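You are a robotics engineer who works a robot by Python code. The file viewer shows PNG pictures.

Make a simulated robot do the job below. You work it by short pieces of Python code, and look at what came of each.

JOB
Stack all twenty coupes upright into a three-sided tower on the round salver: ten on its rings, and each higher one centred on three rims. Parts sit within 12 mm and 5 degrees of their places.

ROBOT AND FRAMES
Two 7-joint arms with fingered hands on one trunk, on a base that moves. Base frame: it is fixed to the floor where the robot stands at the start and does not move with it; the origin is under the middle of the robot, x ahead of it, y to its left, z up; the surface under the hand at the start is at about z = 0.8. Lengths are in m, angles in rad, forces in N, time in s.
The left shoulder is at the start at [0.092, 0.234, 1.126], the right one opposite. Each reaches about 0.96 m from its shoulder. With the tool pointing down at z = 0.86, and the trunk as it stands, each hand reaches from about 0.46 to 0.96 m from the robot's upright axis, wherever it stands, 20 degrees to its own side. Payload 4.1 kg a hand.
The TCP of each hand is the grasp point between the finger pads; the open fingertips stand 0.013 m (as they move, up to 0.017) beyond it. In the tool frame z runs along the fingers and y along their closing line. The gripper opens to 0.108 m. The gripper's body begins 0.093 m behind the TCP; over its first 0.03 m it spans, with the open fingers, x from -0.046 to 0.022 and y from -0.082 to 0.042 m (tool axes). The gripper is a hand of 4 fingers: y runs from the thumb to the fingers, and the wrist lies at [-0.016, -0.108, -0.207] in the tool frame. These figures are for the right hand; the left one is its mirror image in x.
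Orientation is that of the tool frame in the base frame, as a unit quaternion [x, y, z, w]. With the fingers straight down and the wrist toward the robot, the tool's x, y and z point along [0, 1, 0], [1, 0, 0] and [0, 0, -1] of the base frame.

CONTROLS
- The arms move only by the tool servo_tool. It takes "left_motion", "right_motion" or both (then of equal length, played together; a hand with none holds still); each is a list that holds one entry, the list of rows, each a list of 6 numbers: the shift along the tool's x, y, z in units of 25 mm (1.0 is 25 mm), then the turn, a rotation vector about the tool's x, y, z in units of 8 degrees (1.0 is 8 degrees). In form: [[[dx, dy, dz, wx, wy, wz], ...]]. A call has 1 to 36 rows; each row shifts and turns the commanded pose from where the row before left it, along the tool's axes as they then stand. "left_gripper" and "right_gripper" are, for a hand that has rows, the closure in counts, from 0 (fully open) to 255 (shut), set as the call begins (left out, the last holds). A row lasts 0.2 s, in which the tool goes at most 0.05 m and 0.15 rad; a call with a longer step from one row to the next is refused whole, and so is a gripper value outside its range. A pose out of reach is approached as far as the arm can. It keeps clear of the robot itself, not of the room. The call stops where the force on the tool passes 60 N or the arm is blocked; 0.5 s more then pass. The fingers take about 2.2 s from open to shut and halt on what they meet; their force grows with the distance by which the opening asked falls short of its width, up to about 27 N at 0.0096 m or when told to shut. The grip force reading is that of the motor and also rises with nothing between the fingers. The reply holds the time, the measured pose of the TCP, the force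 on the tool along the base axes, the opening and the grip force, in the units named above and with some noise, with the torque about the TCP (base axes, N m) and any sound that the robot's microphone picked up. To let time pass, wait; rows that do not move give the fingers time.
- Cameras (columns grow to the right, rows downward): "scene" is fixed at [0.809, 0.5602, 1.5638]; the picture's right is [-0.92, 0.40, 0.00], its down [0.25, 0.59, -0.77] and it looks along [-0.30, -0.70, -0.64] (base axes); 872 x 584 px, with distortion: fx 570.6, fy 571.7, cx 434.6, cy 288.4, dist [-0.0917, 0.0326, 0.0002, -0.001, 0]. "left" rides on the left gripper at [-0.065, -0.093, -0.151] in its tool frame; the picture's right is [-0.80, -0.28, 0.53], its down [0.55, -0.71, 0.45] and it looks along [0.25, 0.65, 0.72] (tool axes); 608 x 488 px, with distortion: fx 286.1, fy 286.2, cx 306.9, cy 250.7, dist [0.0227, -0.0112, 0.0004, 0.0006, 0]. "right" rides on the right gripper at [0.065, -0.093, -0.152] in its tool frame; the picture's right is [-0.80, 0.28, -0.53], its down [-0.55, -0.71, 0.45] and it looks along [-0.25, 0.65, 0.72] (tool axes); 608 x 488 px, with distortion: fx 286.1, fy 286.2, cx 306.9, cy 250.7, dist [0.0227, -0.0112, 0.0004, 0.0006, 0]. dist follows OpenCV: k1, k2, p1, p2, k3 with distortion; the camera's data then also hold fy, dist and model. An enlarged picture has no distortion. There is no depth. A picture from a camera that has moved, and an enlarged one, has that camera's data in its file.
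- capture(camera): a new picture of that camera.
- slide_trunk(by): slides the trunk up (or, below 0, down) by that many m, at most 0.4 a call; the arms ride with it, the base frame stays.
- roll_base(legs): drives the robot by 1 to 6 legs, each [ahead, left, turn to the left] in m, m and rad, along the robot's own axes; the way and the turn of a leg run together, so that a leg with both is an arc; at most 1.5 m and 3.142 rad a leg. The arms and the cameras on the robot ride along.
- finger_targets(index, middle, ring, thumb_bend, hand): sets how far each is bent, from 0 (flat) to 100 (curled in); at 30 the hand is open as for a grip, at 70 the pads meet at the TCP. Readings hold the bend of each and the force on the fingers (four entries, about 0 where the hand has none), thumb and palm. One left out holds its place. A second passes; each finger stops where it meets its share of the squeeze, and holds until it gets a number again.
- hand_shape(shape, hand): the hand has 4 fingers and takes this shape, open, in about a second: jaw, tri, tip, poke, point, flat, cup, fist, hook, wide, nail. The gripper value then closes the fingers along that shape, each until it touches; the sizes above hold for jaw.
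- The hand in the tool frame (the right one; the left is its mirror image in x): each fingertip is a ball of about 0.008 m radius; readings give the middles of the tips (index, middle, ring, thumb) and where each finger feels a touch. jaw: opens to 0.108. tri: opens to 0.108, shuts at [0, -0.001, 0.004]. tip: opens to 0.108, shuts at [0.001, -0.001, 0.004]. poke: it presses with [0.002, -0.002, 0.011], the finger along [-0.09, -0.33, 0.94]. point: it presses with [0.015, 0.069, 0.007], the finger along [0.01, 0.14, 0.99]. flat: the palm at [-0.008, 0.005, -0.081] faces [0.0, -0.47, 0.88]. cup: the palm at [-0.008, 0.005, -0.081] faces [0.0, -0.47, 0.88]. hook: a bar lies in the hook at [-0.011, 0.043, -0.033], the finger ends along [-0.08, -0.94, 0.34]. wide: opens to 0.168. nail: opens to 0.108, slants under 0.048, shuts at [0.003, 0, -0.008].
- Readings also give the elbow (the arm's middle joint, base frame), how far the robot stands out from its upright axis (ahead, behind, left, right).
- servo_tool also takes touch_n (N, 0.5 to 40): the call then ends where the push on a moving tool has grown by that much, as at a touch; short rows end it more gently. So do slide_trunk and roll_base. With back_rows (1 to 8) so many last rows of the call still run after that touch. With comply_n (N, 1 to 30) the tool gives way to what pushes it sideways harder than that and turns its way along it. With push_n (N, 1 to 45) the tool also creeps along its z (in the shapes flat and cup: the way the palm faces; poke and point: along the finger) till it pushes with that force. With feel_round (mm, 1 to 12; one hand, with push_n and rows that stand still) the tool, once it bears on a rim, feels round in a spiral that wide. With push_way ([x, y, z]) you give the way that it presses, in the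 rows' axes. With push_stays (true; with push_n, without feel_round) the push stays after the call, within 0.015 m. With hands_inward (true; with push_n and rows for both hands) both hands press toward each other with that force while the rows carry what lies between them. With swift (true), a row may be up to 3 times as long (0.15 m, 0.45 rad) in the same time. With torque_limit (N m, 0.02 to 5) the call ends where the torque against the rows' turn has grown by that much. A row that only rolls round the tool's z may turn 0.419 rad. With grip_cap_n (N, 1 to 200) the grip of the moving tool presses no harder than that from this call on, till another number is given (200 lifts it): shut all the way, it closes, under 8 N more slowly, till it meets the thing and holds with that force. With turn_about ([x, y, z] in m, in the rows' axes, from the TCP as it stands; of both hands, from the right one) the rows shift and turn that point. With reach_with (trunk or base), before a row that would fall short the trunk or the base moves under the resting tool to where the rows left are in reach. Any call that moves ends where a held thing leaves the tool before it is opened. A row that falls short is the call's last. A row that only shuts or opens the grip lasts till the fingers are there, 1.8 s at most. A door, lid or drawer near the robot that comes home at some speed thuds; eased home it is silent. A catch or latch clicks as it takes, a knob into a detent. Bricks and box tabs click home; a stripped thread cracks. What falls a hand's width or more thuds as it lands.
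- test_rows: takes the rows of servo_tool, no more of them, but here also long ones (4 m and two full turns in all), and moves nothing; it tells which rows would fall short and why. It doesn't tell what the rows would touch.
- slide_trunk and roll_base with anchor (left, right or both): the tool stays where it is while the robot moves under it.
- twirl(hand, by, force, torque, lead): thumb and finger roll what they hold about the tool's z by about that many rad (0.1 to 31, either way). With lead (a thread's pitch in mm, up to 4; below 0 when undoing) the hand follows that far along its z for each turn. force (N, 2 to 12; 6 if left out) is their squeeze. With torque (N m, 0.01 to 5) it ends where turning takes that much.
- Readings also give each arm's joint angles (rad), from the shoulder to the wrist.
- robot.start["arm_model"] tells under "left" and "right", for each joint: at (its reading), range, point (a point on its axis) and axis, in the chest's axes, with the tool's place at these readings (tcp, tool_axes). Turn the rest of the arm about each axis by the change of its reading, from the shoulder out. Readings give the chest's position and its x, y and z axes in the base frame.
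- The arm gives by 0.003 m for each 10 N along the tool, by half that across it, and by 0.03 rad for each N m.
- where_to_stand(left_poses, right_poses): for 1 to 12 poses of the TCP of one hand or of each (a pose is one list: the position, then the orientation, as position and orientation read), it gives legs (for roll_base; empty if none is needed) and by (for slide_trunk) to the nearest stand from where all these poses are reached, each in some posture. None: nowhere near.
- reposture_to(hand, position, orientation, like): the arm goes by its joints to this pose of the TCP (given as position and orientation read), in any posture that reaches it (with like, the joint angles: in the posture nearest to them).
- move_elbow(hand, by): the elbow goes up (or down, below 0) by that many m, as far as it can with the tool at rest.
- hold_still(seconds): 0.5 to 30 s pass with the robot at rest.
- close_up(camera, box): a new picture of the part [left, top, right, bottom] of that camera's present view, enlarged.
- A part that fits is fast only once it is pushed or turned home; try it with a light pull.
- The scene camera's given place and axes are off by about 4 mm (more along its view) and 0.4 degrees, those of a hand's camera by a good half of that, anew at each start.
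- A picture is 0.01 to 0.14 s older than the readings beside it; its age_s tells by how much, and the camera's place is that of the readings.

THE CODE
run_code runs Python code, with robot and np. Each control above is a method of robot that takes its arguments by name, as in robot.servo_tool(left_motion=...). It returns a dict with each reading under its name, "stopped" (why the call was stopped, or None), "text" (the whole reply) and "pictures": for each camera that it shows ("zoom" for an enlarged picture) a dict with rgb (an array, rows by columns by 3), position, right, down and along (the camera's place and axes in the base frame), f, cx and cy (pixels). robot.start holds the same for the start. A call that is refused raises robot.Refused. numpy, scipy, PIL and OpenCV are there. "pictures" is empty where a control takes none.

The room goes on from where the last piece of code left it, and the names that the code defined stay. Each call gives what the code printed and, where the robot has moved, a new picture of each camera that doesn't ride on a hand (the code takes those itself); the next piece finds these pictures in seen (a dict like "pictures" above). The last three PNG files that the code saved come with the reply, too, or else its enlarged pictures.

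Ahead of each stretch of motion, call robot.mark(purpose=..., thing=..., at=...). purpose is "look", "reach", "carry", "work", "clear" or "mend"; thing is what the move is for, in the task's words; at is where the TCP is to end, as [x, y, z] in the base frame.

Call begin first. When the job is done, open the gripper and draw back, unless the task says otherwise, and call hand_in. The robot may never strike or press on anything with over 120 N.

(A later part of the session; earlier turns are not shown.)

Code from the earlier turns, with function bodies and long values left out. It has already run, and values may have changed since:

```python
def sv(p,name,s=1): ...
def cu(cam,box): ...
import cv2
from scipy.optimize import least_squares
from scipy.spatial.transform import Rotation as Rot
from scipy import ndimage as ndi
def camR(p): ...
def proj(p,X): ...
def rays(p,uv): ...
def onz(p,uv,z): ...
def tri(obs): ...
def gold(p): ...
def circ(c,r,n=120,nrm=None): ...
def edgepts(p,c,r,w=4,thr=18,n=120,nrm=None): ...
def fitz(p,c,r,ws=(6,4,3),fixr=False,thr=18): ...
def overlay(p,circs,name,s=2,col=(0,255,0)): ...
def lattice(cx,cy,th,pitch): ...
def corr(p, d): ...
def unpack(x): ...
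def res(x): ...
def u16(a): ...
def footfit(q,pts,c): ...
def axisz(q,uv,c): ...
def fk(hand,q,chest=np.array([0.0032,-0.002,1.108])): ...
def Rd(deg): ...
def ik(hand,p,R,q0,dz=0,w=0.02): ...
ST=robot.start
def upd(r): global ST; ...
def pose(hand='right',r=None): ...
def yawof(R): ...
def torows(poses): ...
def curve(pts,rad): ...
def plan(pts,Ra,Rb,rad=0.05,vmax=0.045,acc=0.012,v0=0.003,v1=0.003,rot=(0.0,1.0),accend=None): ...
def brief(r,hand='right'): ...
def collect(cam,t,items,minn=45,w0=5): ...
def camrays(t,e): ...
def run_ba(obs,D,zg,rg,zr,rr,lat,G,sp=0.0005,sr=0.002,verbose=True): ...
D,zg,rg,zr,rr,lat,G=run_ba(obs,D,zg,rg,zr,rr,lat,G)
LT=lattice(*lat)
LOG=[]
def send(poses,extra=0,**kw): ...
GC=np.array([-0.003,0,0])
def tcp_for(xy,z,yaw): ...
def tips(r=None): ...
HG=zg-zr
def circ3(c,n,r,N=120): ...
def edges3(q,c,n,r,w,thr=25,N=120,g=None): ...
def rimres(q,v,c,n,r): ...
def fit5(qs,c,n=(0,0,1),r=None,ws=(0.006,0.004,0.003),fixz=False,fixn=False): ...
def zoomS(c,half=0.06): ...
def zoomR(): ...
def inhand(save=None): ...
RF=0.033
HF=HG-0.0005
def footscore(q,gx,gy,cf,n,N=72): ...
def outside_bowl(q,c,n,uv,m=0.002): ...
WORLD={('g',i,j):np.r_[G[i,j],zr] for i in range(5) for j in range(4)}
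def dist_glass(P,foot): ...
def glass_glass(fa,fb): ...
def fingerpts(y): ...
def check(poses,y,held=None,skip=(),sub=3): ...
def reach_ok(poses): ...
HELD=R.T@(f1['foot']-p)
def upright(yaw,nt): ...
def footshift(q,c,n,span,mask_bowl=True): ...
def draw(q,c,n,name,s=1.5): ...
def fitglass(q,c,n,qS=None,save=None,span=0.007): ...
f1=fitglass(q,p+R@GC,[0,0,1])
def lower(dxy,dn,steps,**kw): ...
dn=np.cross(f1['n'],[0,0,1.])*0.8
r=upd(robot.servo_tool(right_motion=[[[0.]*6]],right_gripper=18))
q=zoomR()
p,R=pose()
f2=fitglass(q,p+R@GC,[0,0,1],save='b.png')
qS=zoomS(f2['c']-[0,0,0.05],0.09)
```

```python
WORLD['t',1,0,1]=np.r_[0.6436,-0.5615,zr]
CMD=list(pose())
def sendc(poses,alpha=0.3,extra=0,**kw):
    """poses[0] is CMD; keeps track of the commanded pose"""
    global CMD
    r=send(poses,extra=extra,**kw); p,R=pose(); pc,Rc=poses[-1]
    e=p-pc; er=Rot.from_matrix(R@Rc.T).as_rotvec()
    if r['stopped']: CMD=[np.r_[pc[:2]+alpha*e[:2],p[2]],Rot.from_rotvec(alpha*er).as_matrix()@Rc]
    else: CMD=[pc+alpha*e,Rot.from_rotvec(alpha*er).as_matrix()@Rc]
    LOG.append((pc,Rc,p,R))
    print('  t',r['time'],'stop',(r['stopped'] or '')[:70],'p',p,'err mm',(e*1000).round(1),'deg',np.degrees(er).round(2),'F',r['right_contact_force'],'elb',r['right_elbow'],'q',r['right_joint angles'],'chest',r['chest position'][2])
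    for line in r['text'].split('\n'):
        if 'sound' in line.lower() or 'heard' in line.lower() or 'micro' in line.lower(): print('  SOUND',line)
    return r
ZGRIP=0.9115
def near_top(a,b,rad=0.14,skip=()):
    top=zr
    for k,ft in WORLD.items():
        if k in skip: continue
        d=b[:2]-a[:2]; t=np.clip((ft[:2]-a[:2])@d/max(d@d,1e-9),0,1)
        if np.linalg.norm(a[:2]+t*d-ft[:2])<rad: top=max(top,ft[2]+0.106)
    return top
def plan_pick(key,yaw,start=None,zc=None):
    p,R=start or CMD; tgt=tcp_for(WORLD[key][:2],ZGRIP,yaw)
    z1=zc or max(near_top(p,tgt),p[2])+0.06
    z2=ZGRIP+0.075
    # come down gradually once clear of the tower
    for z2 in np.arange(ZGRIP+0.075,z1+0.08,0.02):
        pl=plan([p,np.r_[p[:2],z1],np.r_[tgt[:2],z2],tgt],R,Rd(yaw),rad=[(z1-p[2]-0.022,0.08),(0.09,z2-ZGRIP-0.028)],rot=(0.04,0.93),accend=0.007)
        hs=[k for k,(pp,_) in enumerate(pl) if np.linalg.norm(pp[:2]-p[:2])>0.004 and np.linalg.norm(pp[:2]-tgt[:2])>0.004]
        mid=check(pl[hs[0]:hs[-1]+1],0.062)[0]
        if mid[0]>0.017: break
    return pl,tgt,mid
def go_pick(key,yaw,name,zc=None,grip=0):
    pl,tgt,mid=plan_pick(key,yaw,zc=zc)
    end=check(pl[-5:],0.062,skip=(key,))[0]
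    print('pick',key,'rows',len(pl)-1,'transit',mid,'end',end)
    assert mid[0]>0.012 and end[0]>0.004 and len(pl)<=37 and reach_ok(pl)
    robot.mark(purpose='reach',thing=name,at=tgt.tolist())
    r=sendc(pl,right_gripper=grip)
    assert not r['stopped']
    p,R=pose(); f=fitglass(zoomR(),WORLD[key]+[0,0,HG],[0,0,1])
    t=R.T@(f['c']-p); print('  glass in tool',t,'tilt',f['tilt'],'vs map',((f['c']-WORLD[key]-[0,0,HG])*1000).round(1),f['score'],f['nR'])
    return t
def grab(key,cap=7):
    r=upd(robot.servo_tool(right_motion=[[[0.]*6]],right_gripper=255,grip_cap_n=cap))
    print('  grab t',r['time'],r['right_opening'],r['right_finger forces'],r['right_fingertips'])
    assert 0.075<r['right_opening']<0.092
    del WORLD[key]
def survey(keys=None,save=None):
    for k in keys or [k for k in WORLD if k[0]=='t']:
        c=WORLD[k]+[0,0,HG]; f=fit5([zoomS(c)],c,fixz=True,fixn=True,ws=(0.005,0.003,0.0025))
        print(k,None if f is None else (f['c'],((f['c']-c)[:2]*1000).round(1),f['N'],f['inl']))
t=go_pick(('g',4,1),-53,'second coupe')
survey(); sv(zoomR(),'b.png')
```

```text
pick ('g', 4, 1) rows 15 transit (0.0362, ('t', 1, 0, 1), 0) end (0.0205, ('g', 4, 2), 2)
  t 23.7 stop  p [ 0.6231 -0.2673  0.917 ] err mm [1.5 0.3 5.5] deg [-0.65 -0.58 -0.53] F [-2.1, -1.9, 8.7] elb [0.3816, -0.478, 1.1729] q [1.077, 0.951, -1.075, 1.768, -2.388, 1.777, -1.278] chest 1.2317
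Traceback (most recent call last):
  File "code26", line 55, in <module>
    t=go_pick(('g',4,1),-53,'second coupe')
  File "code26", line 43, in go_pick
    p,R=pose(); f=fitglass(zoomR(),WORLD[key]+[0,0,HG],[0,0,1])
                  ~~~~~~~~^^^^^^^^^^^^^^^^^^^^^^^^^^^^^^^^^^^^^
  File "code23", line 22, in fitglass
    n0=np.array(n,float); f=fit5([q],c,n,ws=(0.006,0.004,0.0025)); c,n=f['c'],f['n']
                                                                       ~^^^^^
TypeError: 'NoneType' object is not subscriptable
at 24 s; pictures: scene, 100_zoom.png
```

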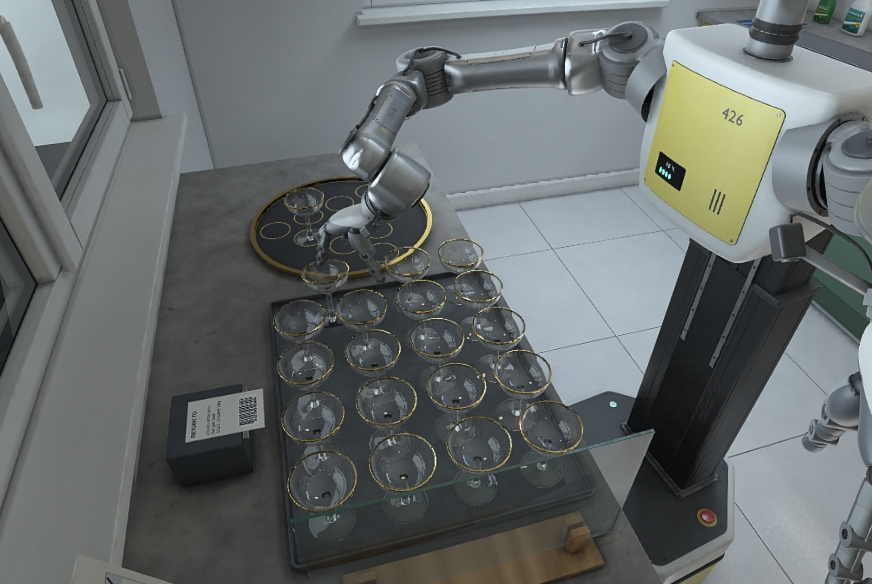

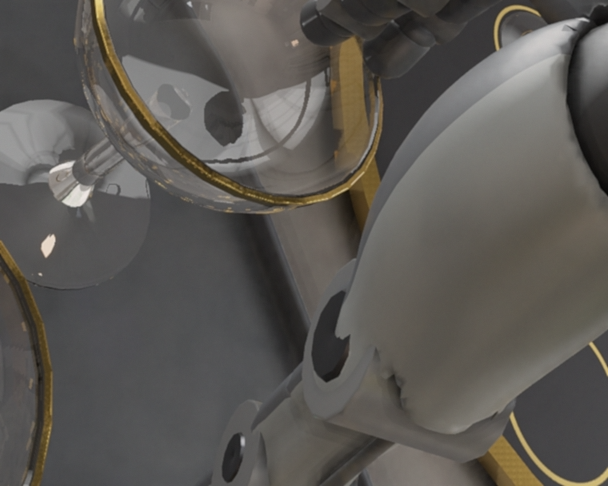

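```python
print(ST['text'])
qS=zoomS(np.r_[G[4,1]+[0.03,-0.01],0.88],0.1); sv(qS,'a.png',1.6)
qR=corr(cu('right',[190,150,400,350]),D['R']); sv(qR,'b.png',1.6)
sv(robot.capture(camera='right')['pictures']['right'],'c.png',1.5)
```

```text
time: 23.7
left_position: [0.4474, 0.4809, 1.1701]
left_orientation: [0.302, 0.953, -0.002, 0.001]
left_contact_force: [-0.8, 0.3, 0.3]
left_wrist_torque: [-0.01, 0.0, 0.0]
left_opening: 0.1076
left_gripper_force: 0.0
left_shape: jaw
left_bend: [30.0, 30.0, 30.0, 30.0]
left_finger forces: [0.0, 0.0, 0.0, 0.0, 0.0, 0.0]
left_fingertips: [[-0.0089, 0.061, 0.0041], [0.0097, 0.0616, 0.0041], [0.028, 0.0618, -0.0001], [0.0075, -0.0606, 0.0022]]
left_joint angles: [1.215, 1.972, -1.031, 2.503, 1.314, -1.587, 1.843]
left_elbow: [0.0874, 0.5975, 1.3767]
right_position: [0.6231, -0.2673, 0.917]
right_orientation: [0.95, 0.313, 0.003, 0.007]
right_contact_force: [-2.1, -1.9, 8.7]
right_wrist_torque: [-0.56, -0.27, -0.17]
right_opening: 0.105
right_gripper_force: 0.1
right_shape: tri
right_bend: [30.0, 28.0, 95.0, 30.0]
right_finger forces: [0.0, 12.0, 0.0, 0.0, 0.0, 0.1]
right_fingertips: [[0.0097, 0.0623, 0.003], [-0.0109, 0.0666, 0.0027], [-0.0274, -0.0075, -0.0595], [-0.0072, -0.0602, 0.0025]]
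right_touch: [-, [-0.0103, 0.0668, 0.0085], -, -]
right_joint angles: [1.077, 0.951, -1.075, 1.768, -2.388, 1.777, -1.278]
right_elbow: [0.3816, -0.478, 1.1729]
right joints allow a turn about the tool's z of: [4.538, -1.396]
trunk travel left (down, up): [-0.737, 0.203]
robot x, y, heading: [-0.0007, 0.0005, 0.005]
stands out: [0.679, 0.289, 0.68, 0.55]
chest position: [0.002, 0.0016, 1.2317]
chest axes: [[1.0, -0.0001, -0.0019], [0.0001, 1.0, -0.001], [0.0019, 0.001, 1.0]]
at 24 s; pictures: a.png, b.png, c.png
```

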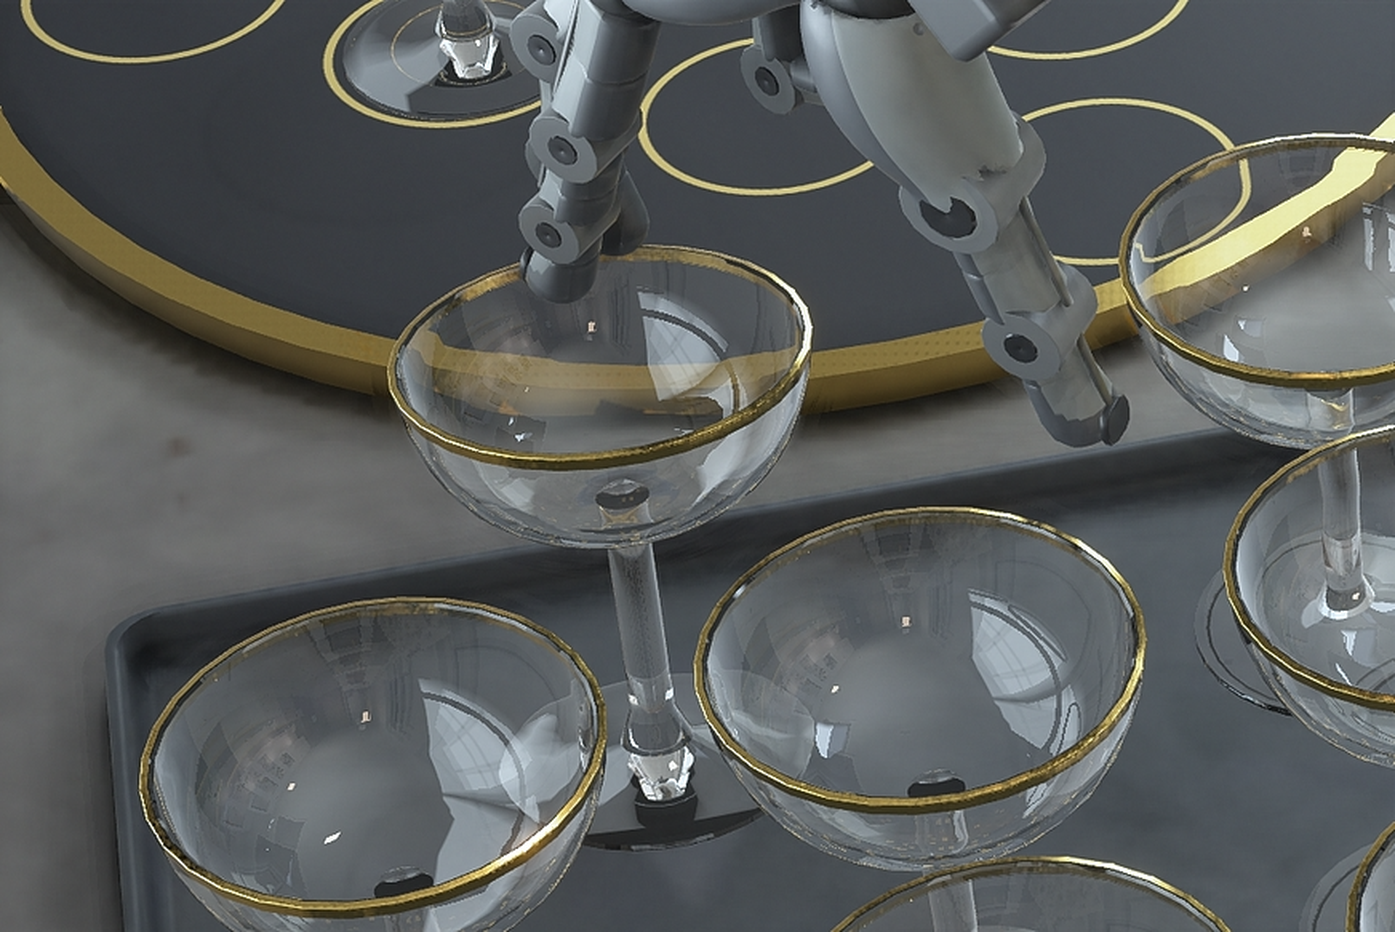

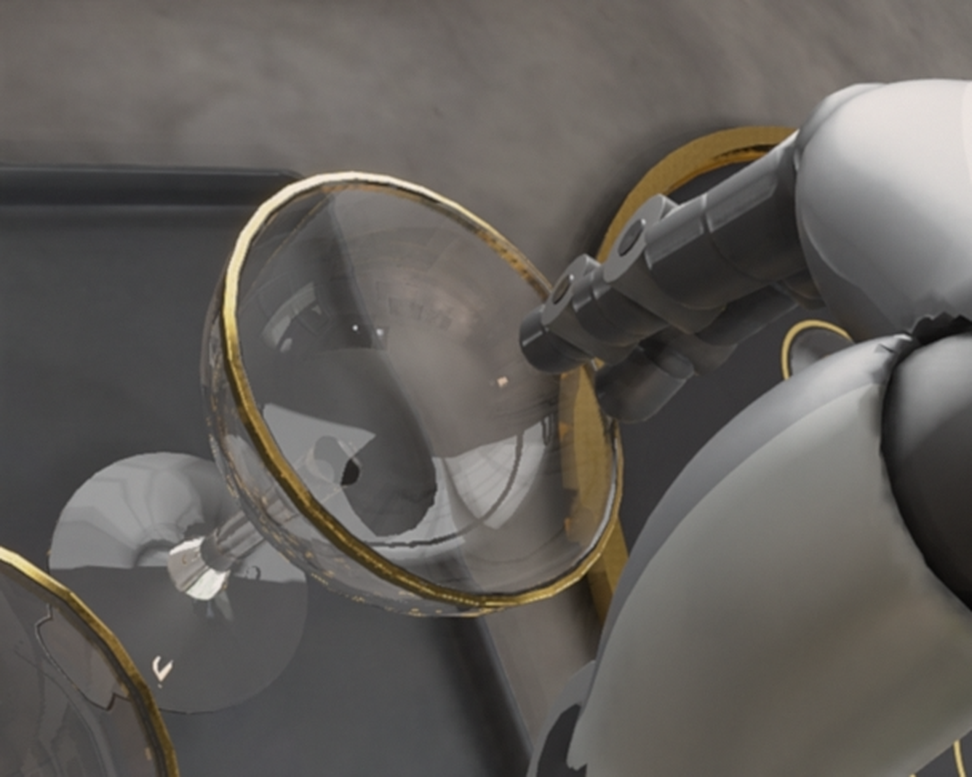

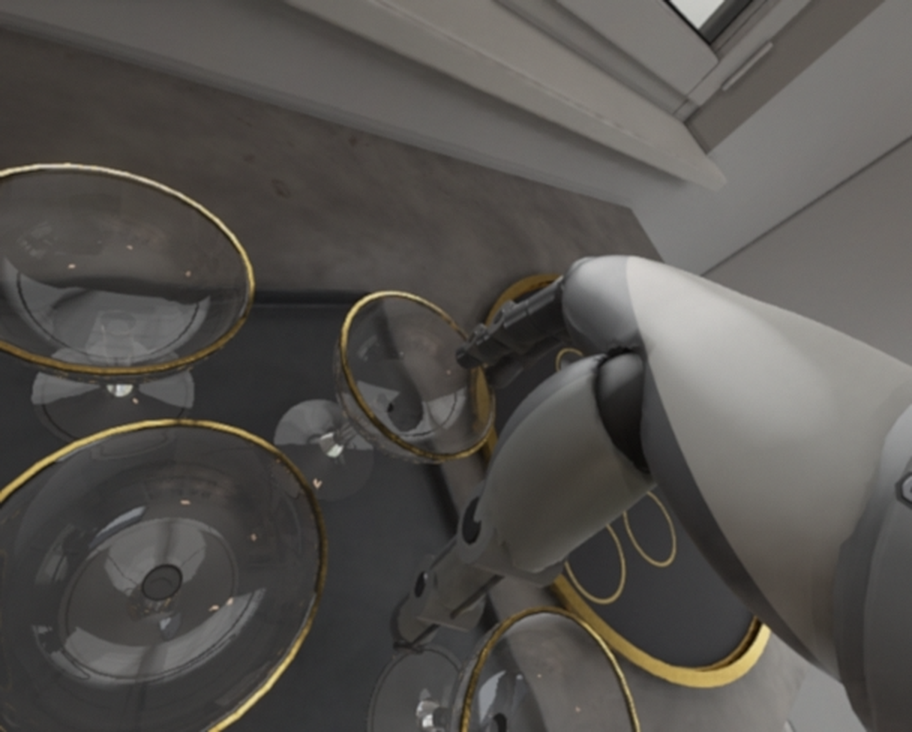

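```python
cS=tri([(qS,u16((600,357))),(qR,u16((422,390)))]); fS=tri([(qS,u16((660,762))),(qR,u16((185,577)))]); print(cS,fS)
n=cS[0]-fS[0]; n/=np.linalg.norm(n); print(np.degrees(n[:2]))
f=fit5([qS,qR],cS[0],n); print(f, 'foot',f['c']-f['n']*HG)
print('tips',tips())
pl,tgt,mid=plan_pick(('g',4,1),-53,start=(np.array([0.6456,-0.5584,0.9145]),Rd(-53)))
for p_,R_ in pl: print(p_)
survey([('g',3,0),('g',3,1),('g',4,2),('g',3,2),('t',1,0,1)])
draw(qS,f['c'],f['n'],'a.png');draw(qR,f['c'],f['n'],'b.png')
```

```text
(array([ 0.6675, -0.2768,  0.916 ]), [np.float64(0.0010025665127612288), np.float64(0.001002566512761517)]) (array([ 0.671 , -0.2678,  0.8108]), [np.float64(0.0006855270790082494), np.float64(0.0006855270790082151)])
[-1.8988 -4.8998]
{'c': array([ 0.6678, -0.2824,  0.9144]), 'n': array([-0.0495, -0.1298,  0.9903]), 'N': [89, 77], 'inl': 78, 'med': 0.0005485086630089252, 'tilt': array([-2.84, -7.44])} foot [ 0.673  -0.2688  0.8103]
tips [[ 0.668  -0.3117  0.915 ]
 [ 0.6539 -0.3274  0.9153]
 [ 0.596  -0.2769  0.9763]
 [ 0.5816 -0.2232  0.9136]]
[ 0.6456 -0.5584  0.9145]
[ 0.6456 -0.5584  0.9232]
[ 0.6456 -0.5579  0.9422]
[ 0.6447 -0.5477  0.96  ]
[ 0.6429 -0.5251  0.9715]
[ 0.6401 -0.4913  0.9774]
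[ 0.6366 -0.4488  0.9794]
[ 0.6329 -0.405   0.9811]
[ 0.6295 -0.3631  0.9827]
[ 0.6265 -0.3276  0.9826]
[ 0.6242 -0.2992  0.9775]
[ 0.6225 -0.2791  0.9666]
[ 0.6217 -0.2689  0.9498]
[ 0.6216 -0.2676  0.9307]
[ 0.6216 -0.2676  0.9178]
[ 0.6216 -0.2676  0.9115]
('g', 3, 0) (array([ 0.7385, -0.1789,  0.9142]), array([0. , 0.3]), [118], 105)
('g', 3, 1) (array([ 0.6337, -0.1646,  0.9142]), array([0. , 0.1]), [114], 108)
('g', 4, 2) (array([ 0.5146, -0.2547,  0.9142]), array([0.1, 0.2]), [83], 82)
('g', 3, 2) (array([ 0.529 , -0.1501,  0.9142]), array([0.1, 0.1]), [97], 97)
('t', 1, 0, 1) (array([ 0.6428, -0.5616,  0.9142]), array([-0.8, -0.1]), [88], 43)
at 24 s; pictures: a.png, b.png
```

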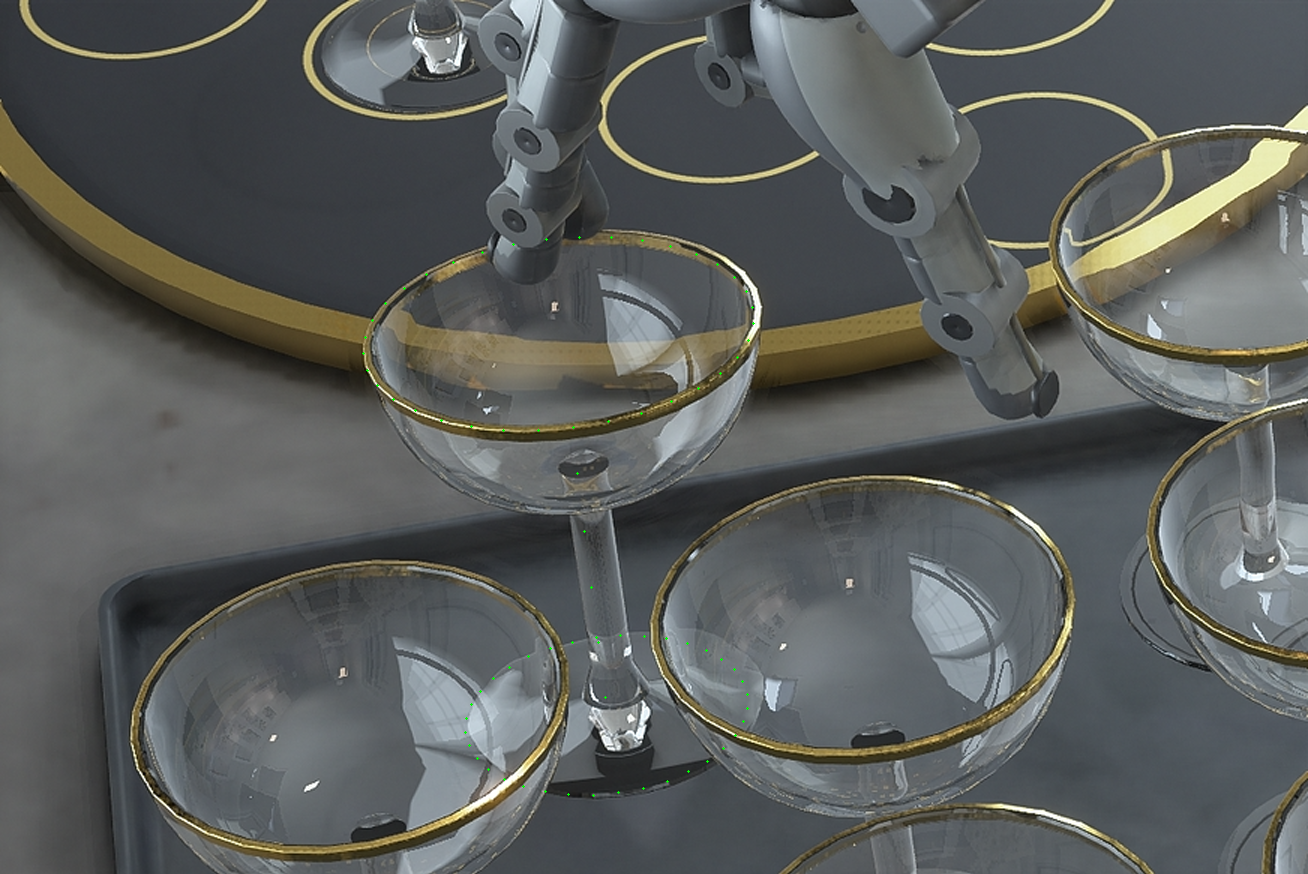

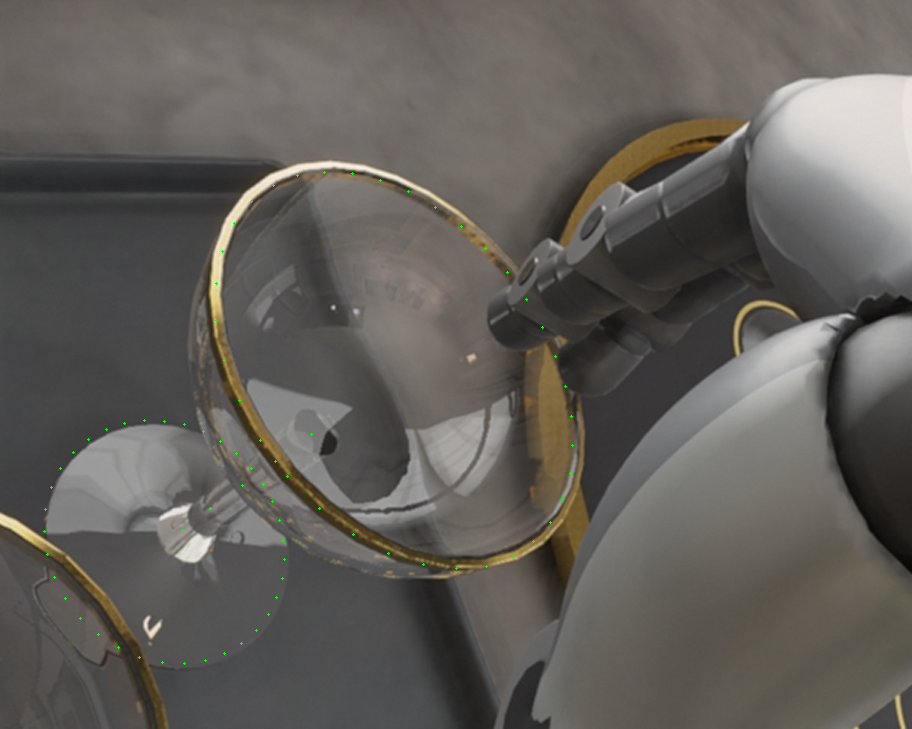

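```python
pc,Rc=LOG[-1][0],LOG[-1][1]
offs=np.array([(0,0,0),(0,0.001,0.003),(0.001,0.003,0.006),(0.002,0.006,0.009),(0.003,0.009,0.012),(0.003,0.011,0.015)])
offs=np.array([np.interp(np.arange(0,5.01,0.5),np.arange(6),offs[:,k]) for k in range(3)]).T
offs=np.r_[offs,[(0.003,0.0115,0.018),(0.003,0.012,0.023),(0.003,0.012,0.030),(0.003,0.012,0.036)]]
pl=[(pc+o,Rc) for o in offs]
robot.mark(purpose='mend',thing='second coupe, tilted under a fingertip',at=pl[-1][0].tolist())
r=sendc(pl,extra=1)
qS=zoomS(np.r_[0.67,-0.27,0.88],0.1); qR=corr(cu('right',[190,150,400,350]),D['R'])
f=fit5([qS,qR],[0.673,-0.269,zg],[0,0,1]); print(f)
draw(qS,f['c'],f['n'],'a.png');draw(qR,f['c'],f['n'],'b.png')
```

```text
t 28.3 stop  p [ 0.6238 -0.2543  0.9487] err mm [-0.8  1.3  1.2] deg [ 0.07  0.14 -0.06] F [0.3, 0.9, -0.5] elb [0.3878, -0.4706, 1.1992] q [1.161, 0.963, -1.105, 1.773, -2.3, 1.789, -1.264] chest 1.2322
{'c': array([ 0.674 , -0.2684,  0.9137]), 'n': array([-0.0074,  0.003 ,  1.    ]), 'N': [98, 98], 'inl': 117, 'med': 0.00024390060786657827, 'tilt': array([-0.43,  0.17])}
at 28 s; pictures: scene, a.png, b.png
```

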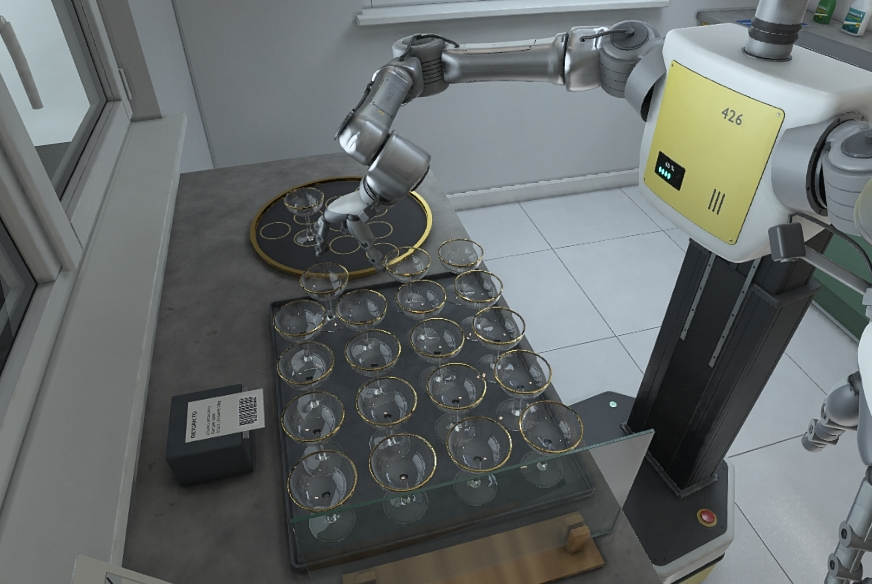

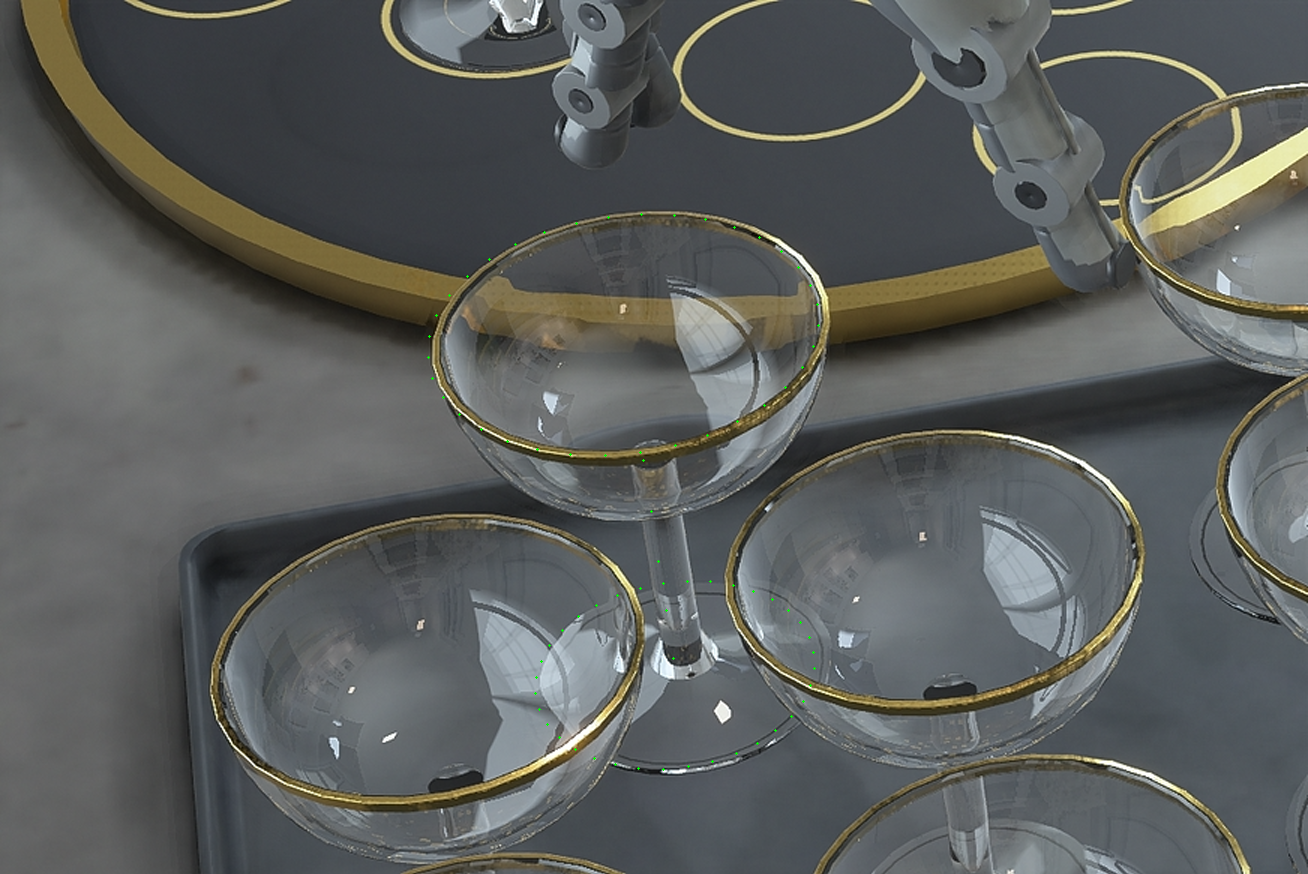

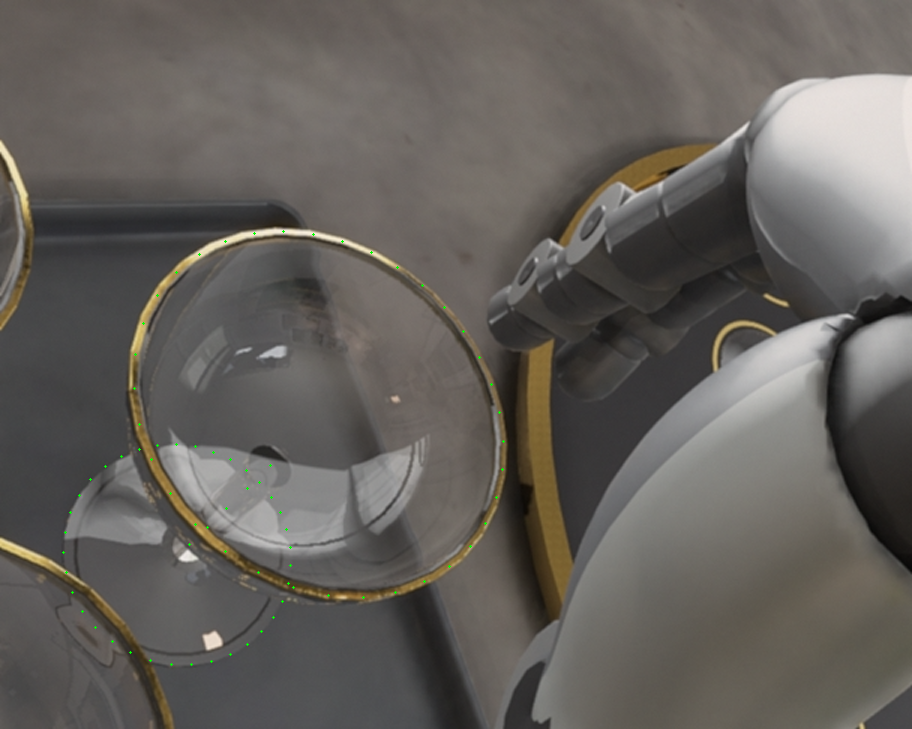

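```python
WORLD['g',4,1]=np.r_[0.673,-0.268,zr]; survey([('g',4,1)])
HOV=0.036
def plan_pick(key,yaw,start=None,zc=None):
    p,R=start or CMD; tgt=tcp_for(WORLD[key][:2],ZGRIP+HOV,yaw)
    z1=zc or max(near_top(p,tgt),p[2])+0.065
    for z2 in np.arange(ZGRIP+0.075,z1+0.08,0.02):
        pl=plan([p,np.r_[p[:2],z1],np.r_[tgt[:2],z2],tgt],R,Rd(yaw),rad=[(z1-p[2]-0.028,0.08),(0.12,z2-tgt[2]-0.002)],rot=(0.04,0.93),acc=0.009,accend=0.005,vmax=0.042)
        hs=[k for k,(pp,_) in enumerate(pl) if np.linalg.norm(pp[:2]-p[:2])>0.01 and np.linalg.norm(pp[:2]-tgt[:2])>0.01]
        mid=check(pl[hs[0]:hs[-1]+1],0.062)[0]
        if mid[0]>0.028: break
    return pl,tgt,mid
def over_pick(key,yaw,name,zc=None,grip=0):
    pl,tgt,mid=plan_pick(key,yaw,zc=zc)
    print('pick',key,'rows',len(pl)-1,'transit',mid)
    assert mid[0]>0.022 and len(pl)<=37 and reach_ok(pl)
    robot.mark(purpose='reach',thing=name,at=(tgt-[0,0,HOV]).tolist())
    r=sendc(pl,right_gripper=grip); assert not r['stopped']
def look_glass(key,box=[200,250,380,420]):
    q=corr(cu('right',box),D['R']); f=fit5([q],WORLD[key]+[0,0,HG],fixn=True,ws=(0.006,0.004,0.0025))
    print('  seen vs map mm',((f['c']-WORLD[key]-[0,0,HG])*1000).round(1),f['N'],f['inl']); return f
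def down_pick(key,yaw):
    f=look_glass(key); d=f['c'][:2]-WORLD[key][:2]; assert np.linalg.norm(d)<0.004
    p,R=CMD; tgt=tcp_for(WORLD[key][:2]+0.5*d,ZGRIP,yaw); n=int(np.ceil((p[2]-tgt[2])/0.005))
    rv=Rot.from_matrix(R.T@Rd(yaw)).as_rotvec()
    pl=[(np.r_[p[:2]+(tgt-p)[:2]*min(1,k/2),p[2]+(tgt-p)[2]*k/n],R@Rot.from_rotvec(rv*min(1,k/2)).as_matrix()) for k in range(n+1)]
    end=check(pl,0.062,skip=(key,))[0]; assert end[0]>0.004,end
    r=sendc(pl,touch_n=2.5); assert not r['stopped'] and max(r['right_finger forces'])<0.5
    p,R=pose(); f=fitglass(zoomR(),WORLD[key]+[0,0,HG],[0,0,1])
    t=R.T@(f['c']-p); print('  glass in tool',t,'tilt',f['tilt'],'vs map',((f['c']-WORLD[key]-[0,0,HG])*1000).round(1),f['score'],f['nR'],'clear',end)
    return t
key=('g',4,1); yaw=-33
p,R=CMD; tgt=tcp_for(WORLD[key][:2],ZGRIP+HOV,yaw)
pl=plan([p,(p+tgt)/2+[0,0,0.004],tgt],R,Rd(yaw),rad=0.03,acc=0.005,vmax=0.02)
print(len(pl),check(pl,0.062)); assert reach_ok(pl)
robot.mark(purpose='reach',thing='second coupe',at=(tgt-[0,0,HOV]).tolist())
sendc(pl); t=down_pick(key,yaw)
if abs(t[0]+0.003)<0.003 and abs(t[1])<0.003: grab(key)
sv(zoomR(),'b.png')
```

```text
('g', 4, 1) (array([ 0.6724, -0.2673,  0.9142]), array([-0.6,  0.7]), [98], 83)
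7 ((0.0203, ('g', 4, 1), 0), (9, None))
  t 30.0 stop  p [ 0.6742 -0.2669  0.9498] err mm [-0.4 -1.4  2.3] deg [0.1  0.05 0.23] F [-0.1, -0.3, -0.7] elb [0.3761, -0.488, 1.2087] q [1.166, 1.021, -1.121, 1.679, -2.307, 1.47, -1.646] chest 1.2322
  seen vs map mm [0.2 0.4 0.1] [81] 81
  t 32.3 stop  p [ 0.676  -0.266   0.9122] err mm [ 1.2 -0.7  0.7] deg [0.26 0.01 0.13] F [0.1, -0.2, -0.5] elb [0.3782, -0.4824, 1.1906] q [1.124, 0.99, -1.147, 1.649, -2.356, 1.422, -1.621] chest 1.2322
  glass in tool [-0.0027 -0.001  -0.0017] tilt [-0.08  0.06] vs map [ 0.8  0.3 -0.3] 1.69 60 clear (0.0206, ('g', 3, 1), 6)
  grab t 33.8 0.0836 [0.7, 0.0, 0.0, 0.0, 0.7, 0.0] [[0.0099, 0.047, 0.0054], [-0.0084, 0.0493, 0.0036], [-0.0274, -0.0075, -0.0595], [-0.0055, -0.0508, 0.0025]]
at 34 s; pictures: scene, b.png
```

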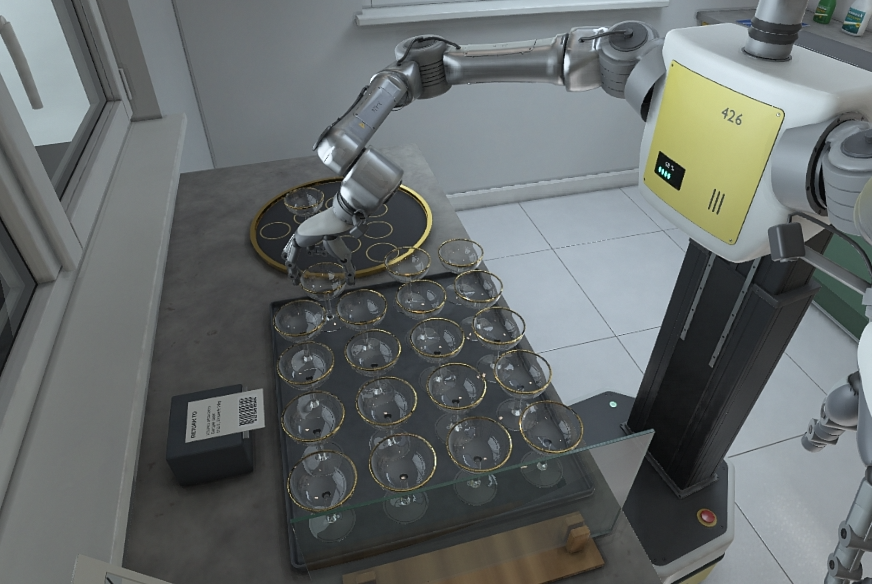

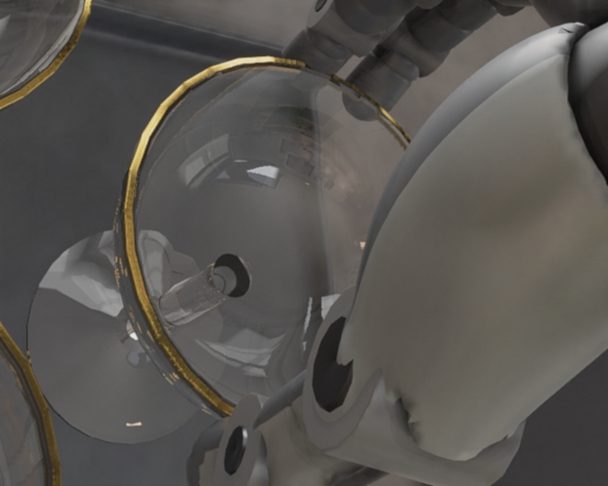

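```python
r=robot.capture(camera='right'); print(r['time'],r.get('right_finger forces'),r.get('right_gripper_force'),r.get('right_opening'),r.get('right_fingertips'),r.get('right_touch'))
```

```text
Traceback (most recent call last):
  File "code31", line 2, in <module>
    r=robot.capture(camera='right'); print(r['time'],r.get('right_finger forces'),r.get('right_gripper_force'),r.get('right_opening'),r.get('right_fingertips'),r.get('right_touch'))
                                           ~^^^^^^^^
KeyError: 'time'
at 34 s; pictures: none, as the robot has not moved
```

```python
r=upd(robot.servo_tool(right_motion=[[[0.]*6]*2],right_gripper=255,grip_cap_n=8)); print(r['time'],r.get('right_finger forces'),r.get('right_gripper_force'),r.get('right_opening'),r.get('right_fingertips'),r.get('right_touch'),r['right_mean force'])
p,R=pose(); f=fitglass(zoomR(),p+R@GC,[0,0,1],save='b.png'); print(f,R.T@(f['c']-p),R.T@(f['foot']-p))
```

```text
34.7 [3.2, 3.7, 0.0, 0.0, 6.9, 0.0] 8.1 0.0793 [[0.0083, 0.0472, 0.0039], [-0.0093, 0.0484, 0.0042], [-0.027, -0.0059, -0.0669], [-0.0046, -0.048, 0.003]] [[0.0071, 0.0422, 0.0003], [-0.0089, 0.0426, 0.003], None, [-0.0055, -0.0422, -0.0008]] [-0.25, 0.05, 0.13]
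{'c': array([ 0.6763, -0.2691,  0.9144]), 'n': array([-0.0027, -0.0093,  1.    ]), 'foot': array([ 0.6766, -0.2681,  0.8092]), 'score': 1.84, 'nR': 54, 'rimmed': 6e-05, 'tilt': array([-0.16, -0.53]), 'tilt_rim': array([ 0.05, -0.64])} [-0.0025  0.0018 -0.0025] [-0.0019  0.0018  0.1027]
at 35 s; pictures: scene, b.png
```

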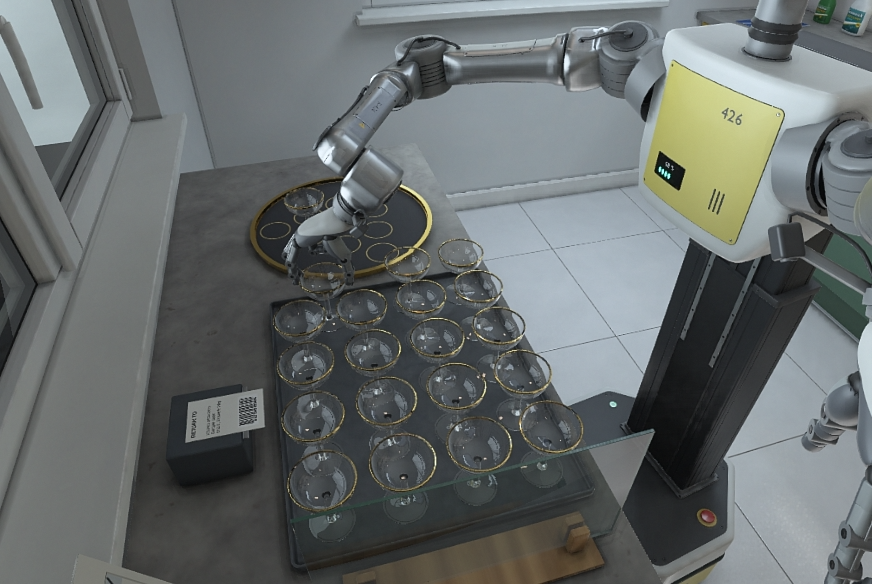

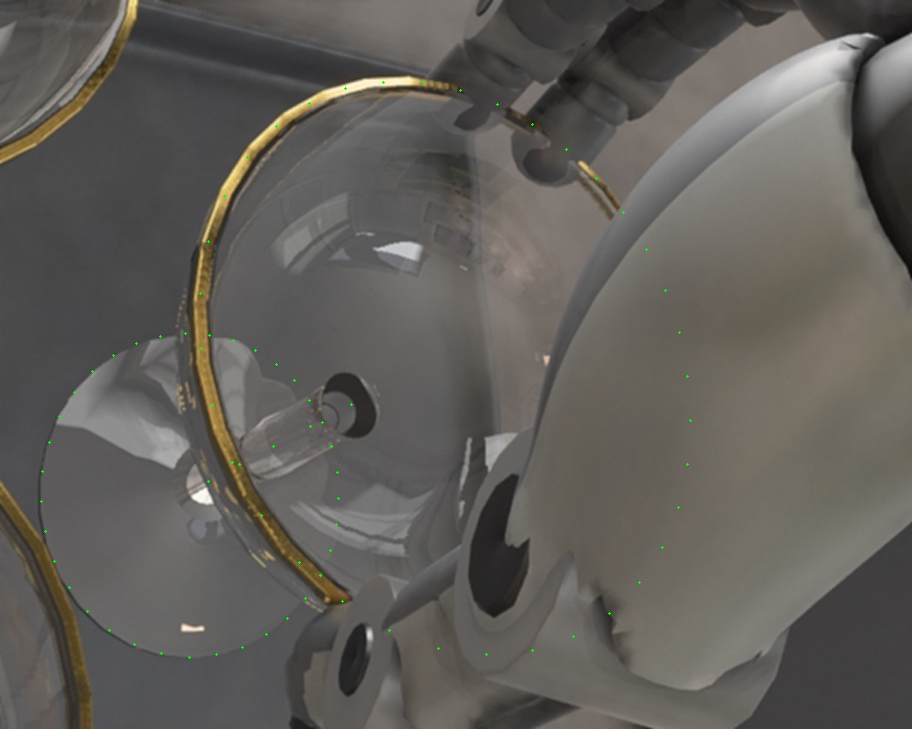

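```python
GC=np.array([-0.0028,0.0013,0])
def grab(key,cap=8):
    r=upd(robot.servo_tool(right_motion=[[[0.]*6]*2],right_gripper=255,grip_cap_n=cap))
    print('  grab t',r['time'],r['right_opening'],r['right_finger forces'],r['right_fingertips'])
    assert 0.075<r['right_opening']<0.092
    del WORLD[key]
def goal(k):
    _,L,i,j=k
    if L==1:
        c=np.array(lat[:2]); xy=c+(LT[i,j]-c)*1.008+np.array([-0.0005,-0.0003]); z=zr
    else:
        b=[WORLD['t',L-1,i,j],WORLD['t',L-1,i+1,j],WORLD['t',L-1,i,j+1]]; xy=np.mean(b,0)[:2]; z=np.mean(b,0)[2]+HSTEP
    nb=[v for kk,v in WORLD.items() if kk[0]=='t' and kk[1]==L and np.linalg.norm(v[:2]-xy)<0.11]
    for it in range(20):
        for v in nb:
            d=xy-v[:2]; dist=np.linalg.norm(d)
            if dist<0.0922: xy=xy+d/dist*(0.0922-dist)*0.7
    out=np.zeros(2)
    for v in nb: out+=(xy-v[:2])/np.linalg.norm(xy-v[:2])
    if len(nb): out/=np.linalg.norm(out)
    return np.r_[xy,z],out,nb
HSTEP=0.1057; HOVP=0.034
def plan_carry(k,yaw,held,start=None,extra=0.0,via=None):
    p,R=start or CMD; g,out,nb=goal(k); g=g+np.r_[out*extra,0]; Rt=Rd(yaw)
    hov=g+np.r_[out*0.003,HOVP]-Rt@held
    best=None
    for zT in np.arange(max(hov[2]+0.02,p[2]+0.06),1.42,0.01):
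      for ra in (0.09,0.06,0.04):
        A=np.r_[hov[:2]+out*0.022,zT]; ra=min(ra,zT-p[2]-0.02)
        pts=[p,np.r_[p[:2],zT]]+([np.r_[via,zT]] if via is not None else [])+[A,hov]
        rad=[(ra,0.07)]+([0.12] if via is not None else [])+[(0.07,min(0.05,np.linalg.norm(A-hov)*0.95))]
        pl=plan(pts,R,Rt,rad=rad,rot=(0.03,0.92),acc=0.009,accend=0.004,vmax=0.04)
        hs=[n for n,(pp,_) in enumerate(pl) if np.linalg.norm(pp[:2]-p[:2])>0.003 and np.linalg.norm(pp-hov)>0.025]
        a,b=check(pl[hs[0]:hs[-1]+1],0.05,held,sub=2)
        if a[0]>0.02 and b[0]>0.0235: return pl,(a,b,round(zT,3),ra)
    raise Exception(('no path',a,b))
def carry(k,yaw,name,extra=0.0,via=None):
    global HELD
    p,R=pose(); f=fitglass(zoomR(),p+R@GC,[0,0,1]); HELD=R.T@(f['foot']-p); print('  held',HELD,'tilt',f['tilt'])
    assert np.linalg.norm(HELD-[-0.003,0.002,0.103])<0.007
    pl,info=plan_carry(k,yaw,HELD,extra=extra,via=via); print('carry',k,'rows',len(pl)-1,info)
    if min(ST['right_finger forces'][4],sum(ST['right_finger forces'][:2]))<4: pl=[pl[0]]*2+pl
    assert len(pl)<=37 and reach_ok(pl)
    robot.mark(purpose='carry',thing=name,at=(pl[-1][0]-[0,0,HOVP]).tolist())
    r=sendc(pl); assert not r['stopped']
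    return hover_look(k)
def hover_look(k):
    global FH
    p,R=pose(); q=zoomR(); f=fitglass(q,p+R@(GC+[0,0,-0.002]),-R[:,2],span=0.005); g,out,nb=goal(k)
    f['ct']=R.T@(f['c']-p); f['ft']=R.T@(f['foot']-p); f['nt']=R.T@f['n']; FH=f
    print('  hover: rim in tool',f['ct'],'foot in tool',f['ft'],'tilt',f['tilt'],f['tilt_rim'],'score',f['score'],'foot-goal mm',((f['foot']-g)*1000).round(1),ST['right_finger forces'])
    qS=zoomS(f['c']-[0,0,0.06],0.1); a=draw(qS,f['c'],f['n'],None,1.0); b=draw(q,f['c'],f['n'],None,583/486)
    sv(np.concatenate([a[:583,130:750],b[:583]],1),'hover.png')
    return f
K=('t',1,1,0); f=carry(K,-45,'second coupe')
```

```text
held [-0.0019  0.0017  0.1026] tilt [-0.12 -0.55]
carry ('t', 1, 1, 0) rows 24 ((0.0612, ('t', 1, 0, 1), 15), (0.0281, ('t', 1, 0, 1), 12), np.float64(1.052), 0.09)
  t 40.8 stop  p [ 0.6241 -0.6514  0.9437] err mm [-0.9  0.9 -2. ] deg [-0.06 -0.15  0.03] F [0.2, -0.7, -0.9] elb [0.2202, -0.5982, 1.2559] q [0.859, 1.515, -1.061, 1.285, -1.983, 0.911, -2.157] chest 1.2319
  hover: rim in tool [-0.0028  0.0032 -0.0042] foot in tool [-0.0028  0.0021  0.1009] tilt [ 0.28 -0.34] [-0.19  0.54] score 1.23 foot-goal mm [-1.5 -3.1 33.7] [3.1, 3.7, 0.1, 0.0, 6.4, 0.0]
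at 41 s; pictures: scene, hover.png
```

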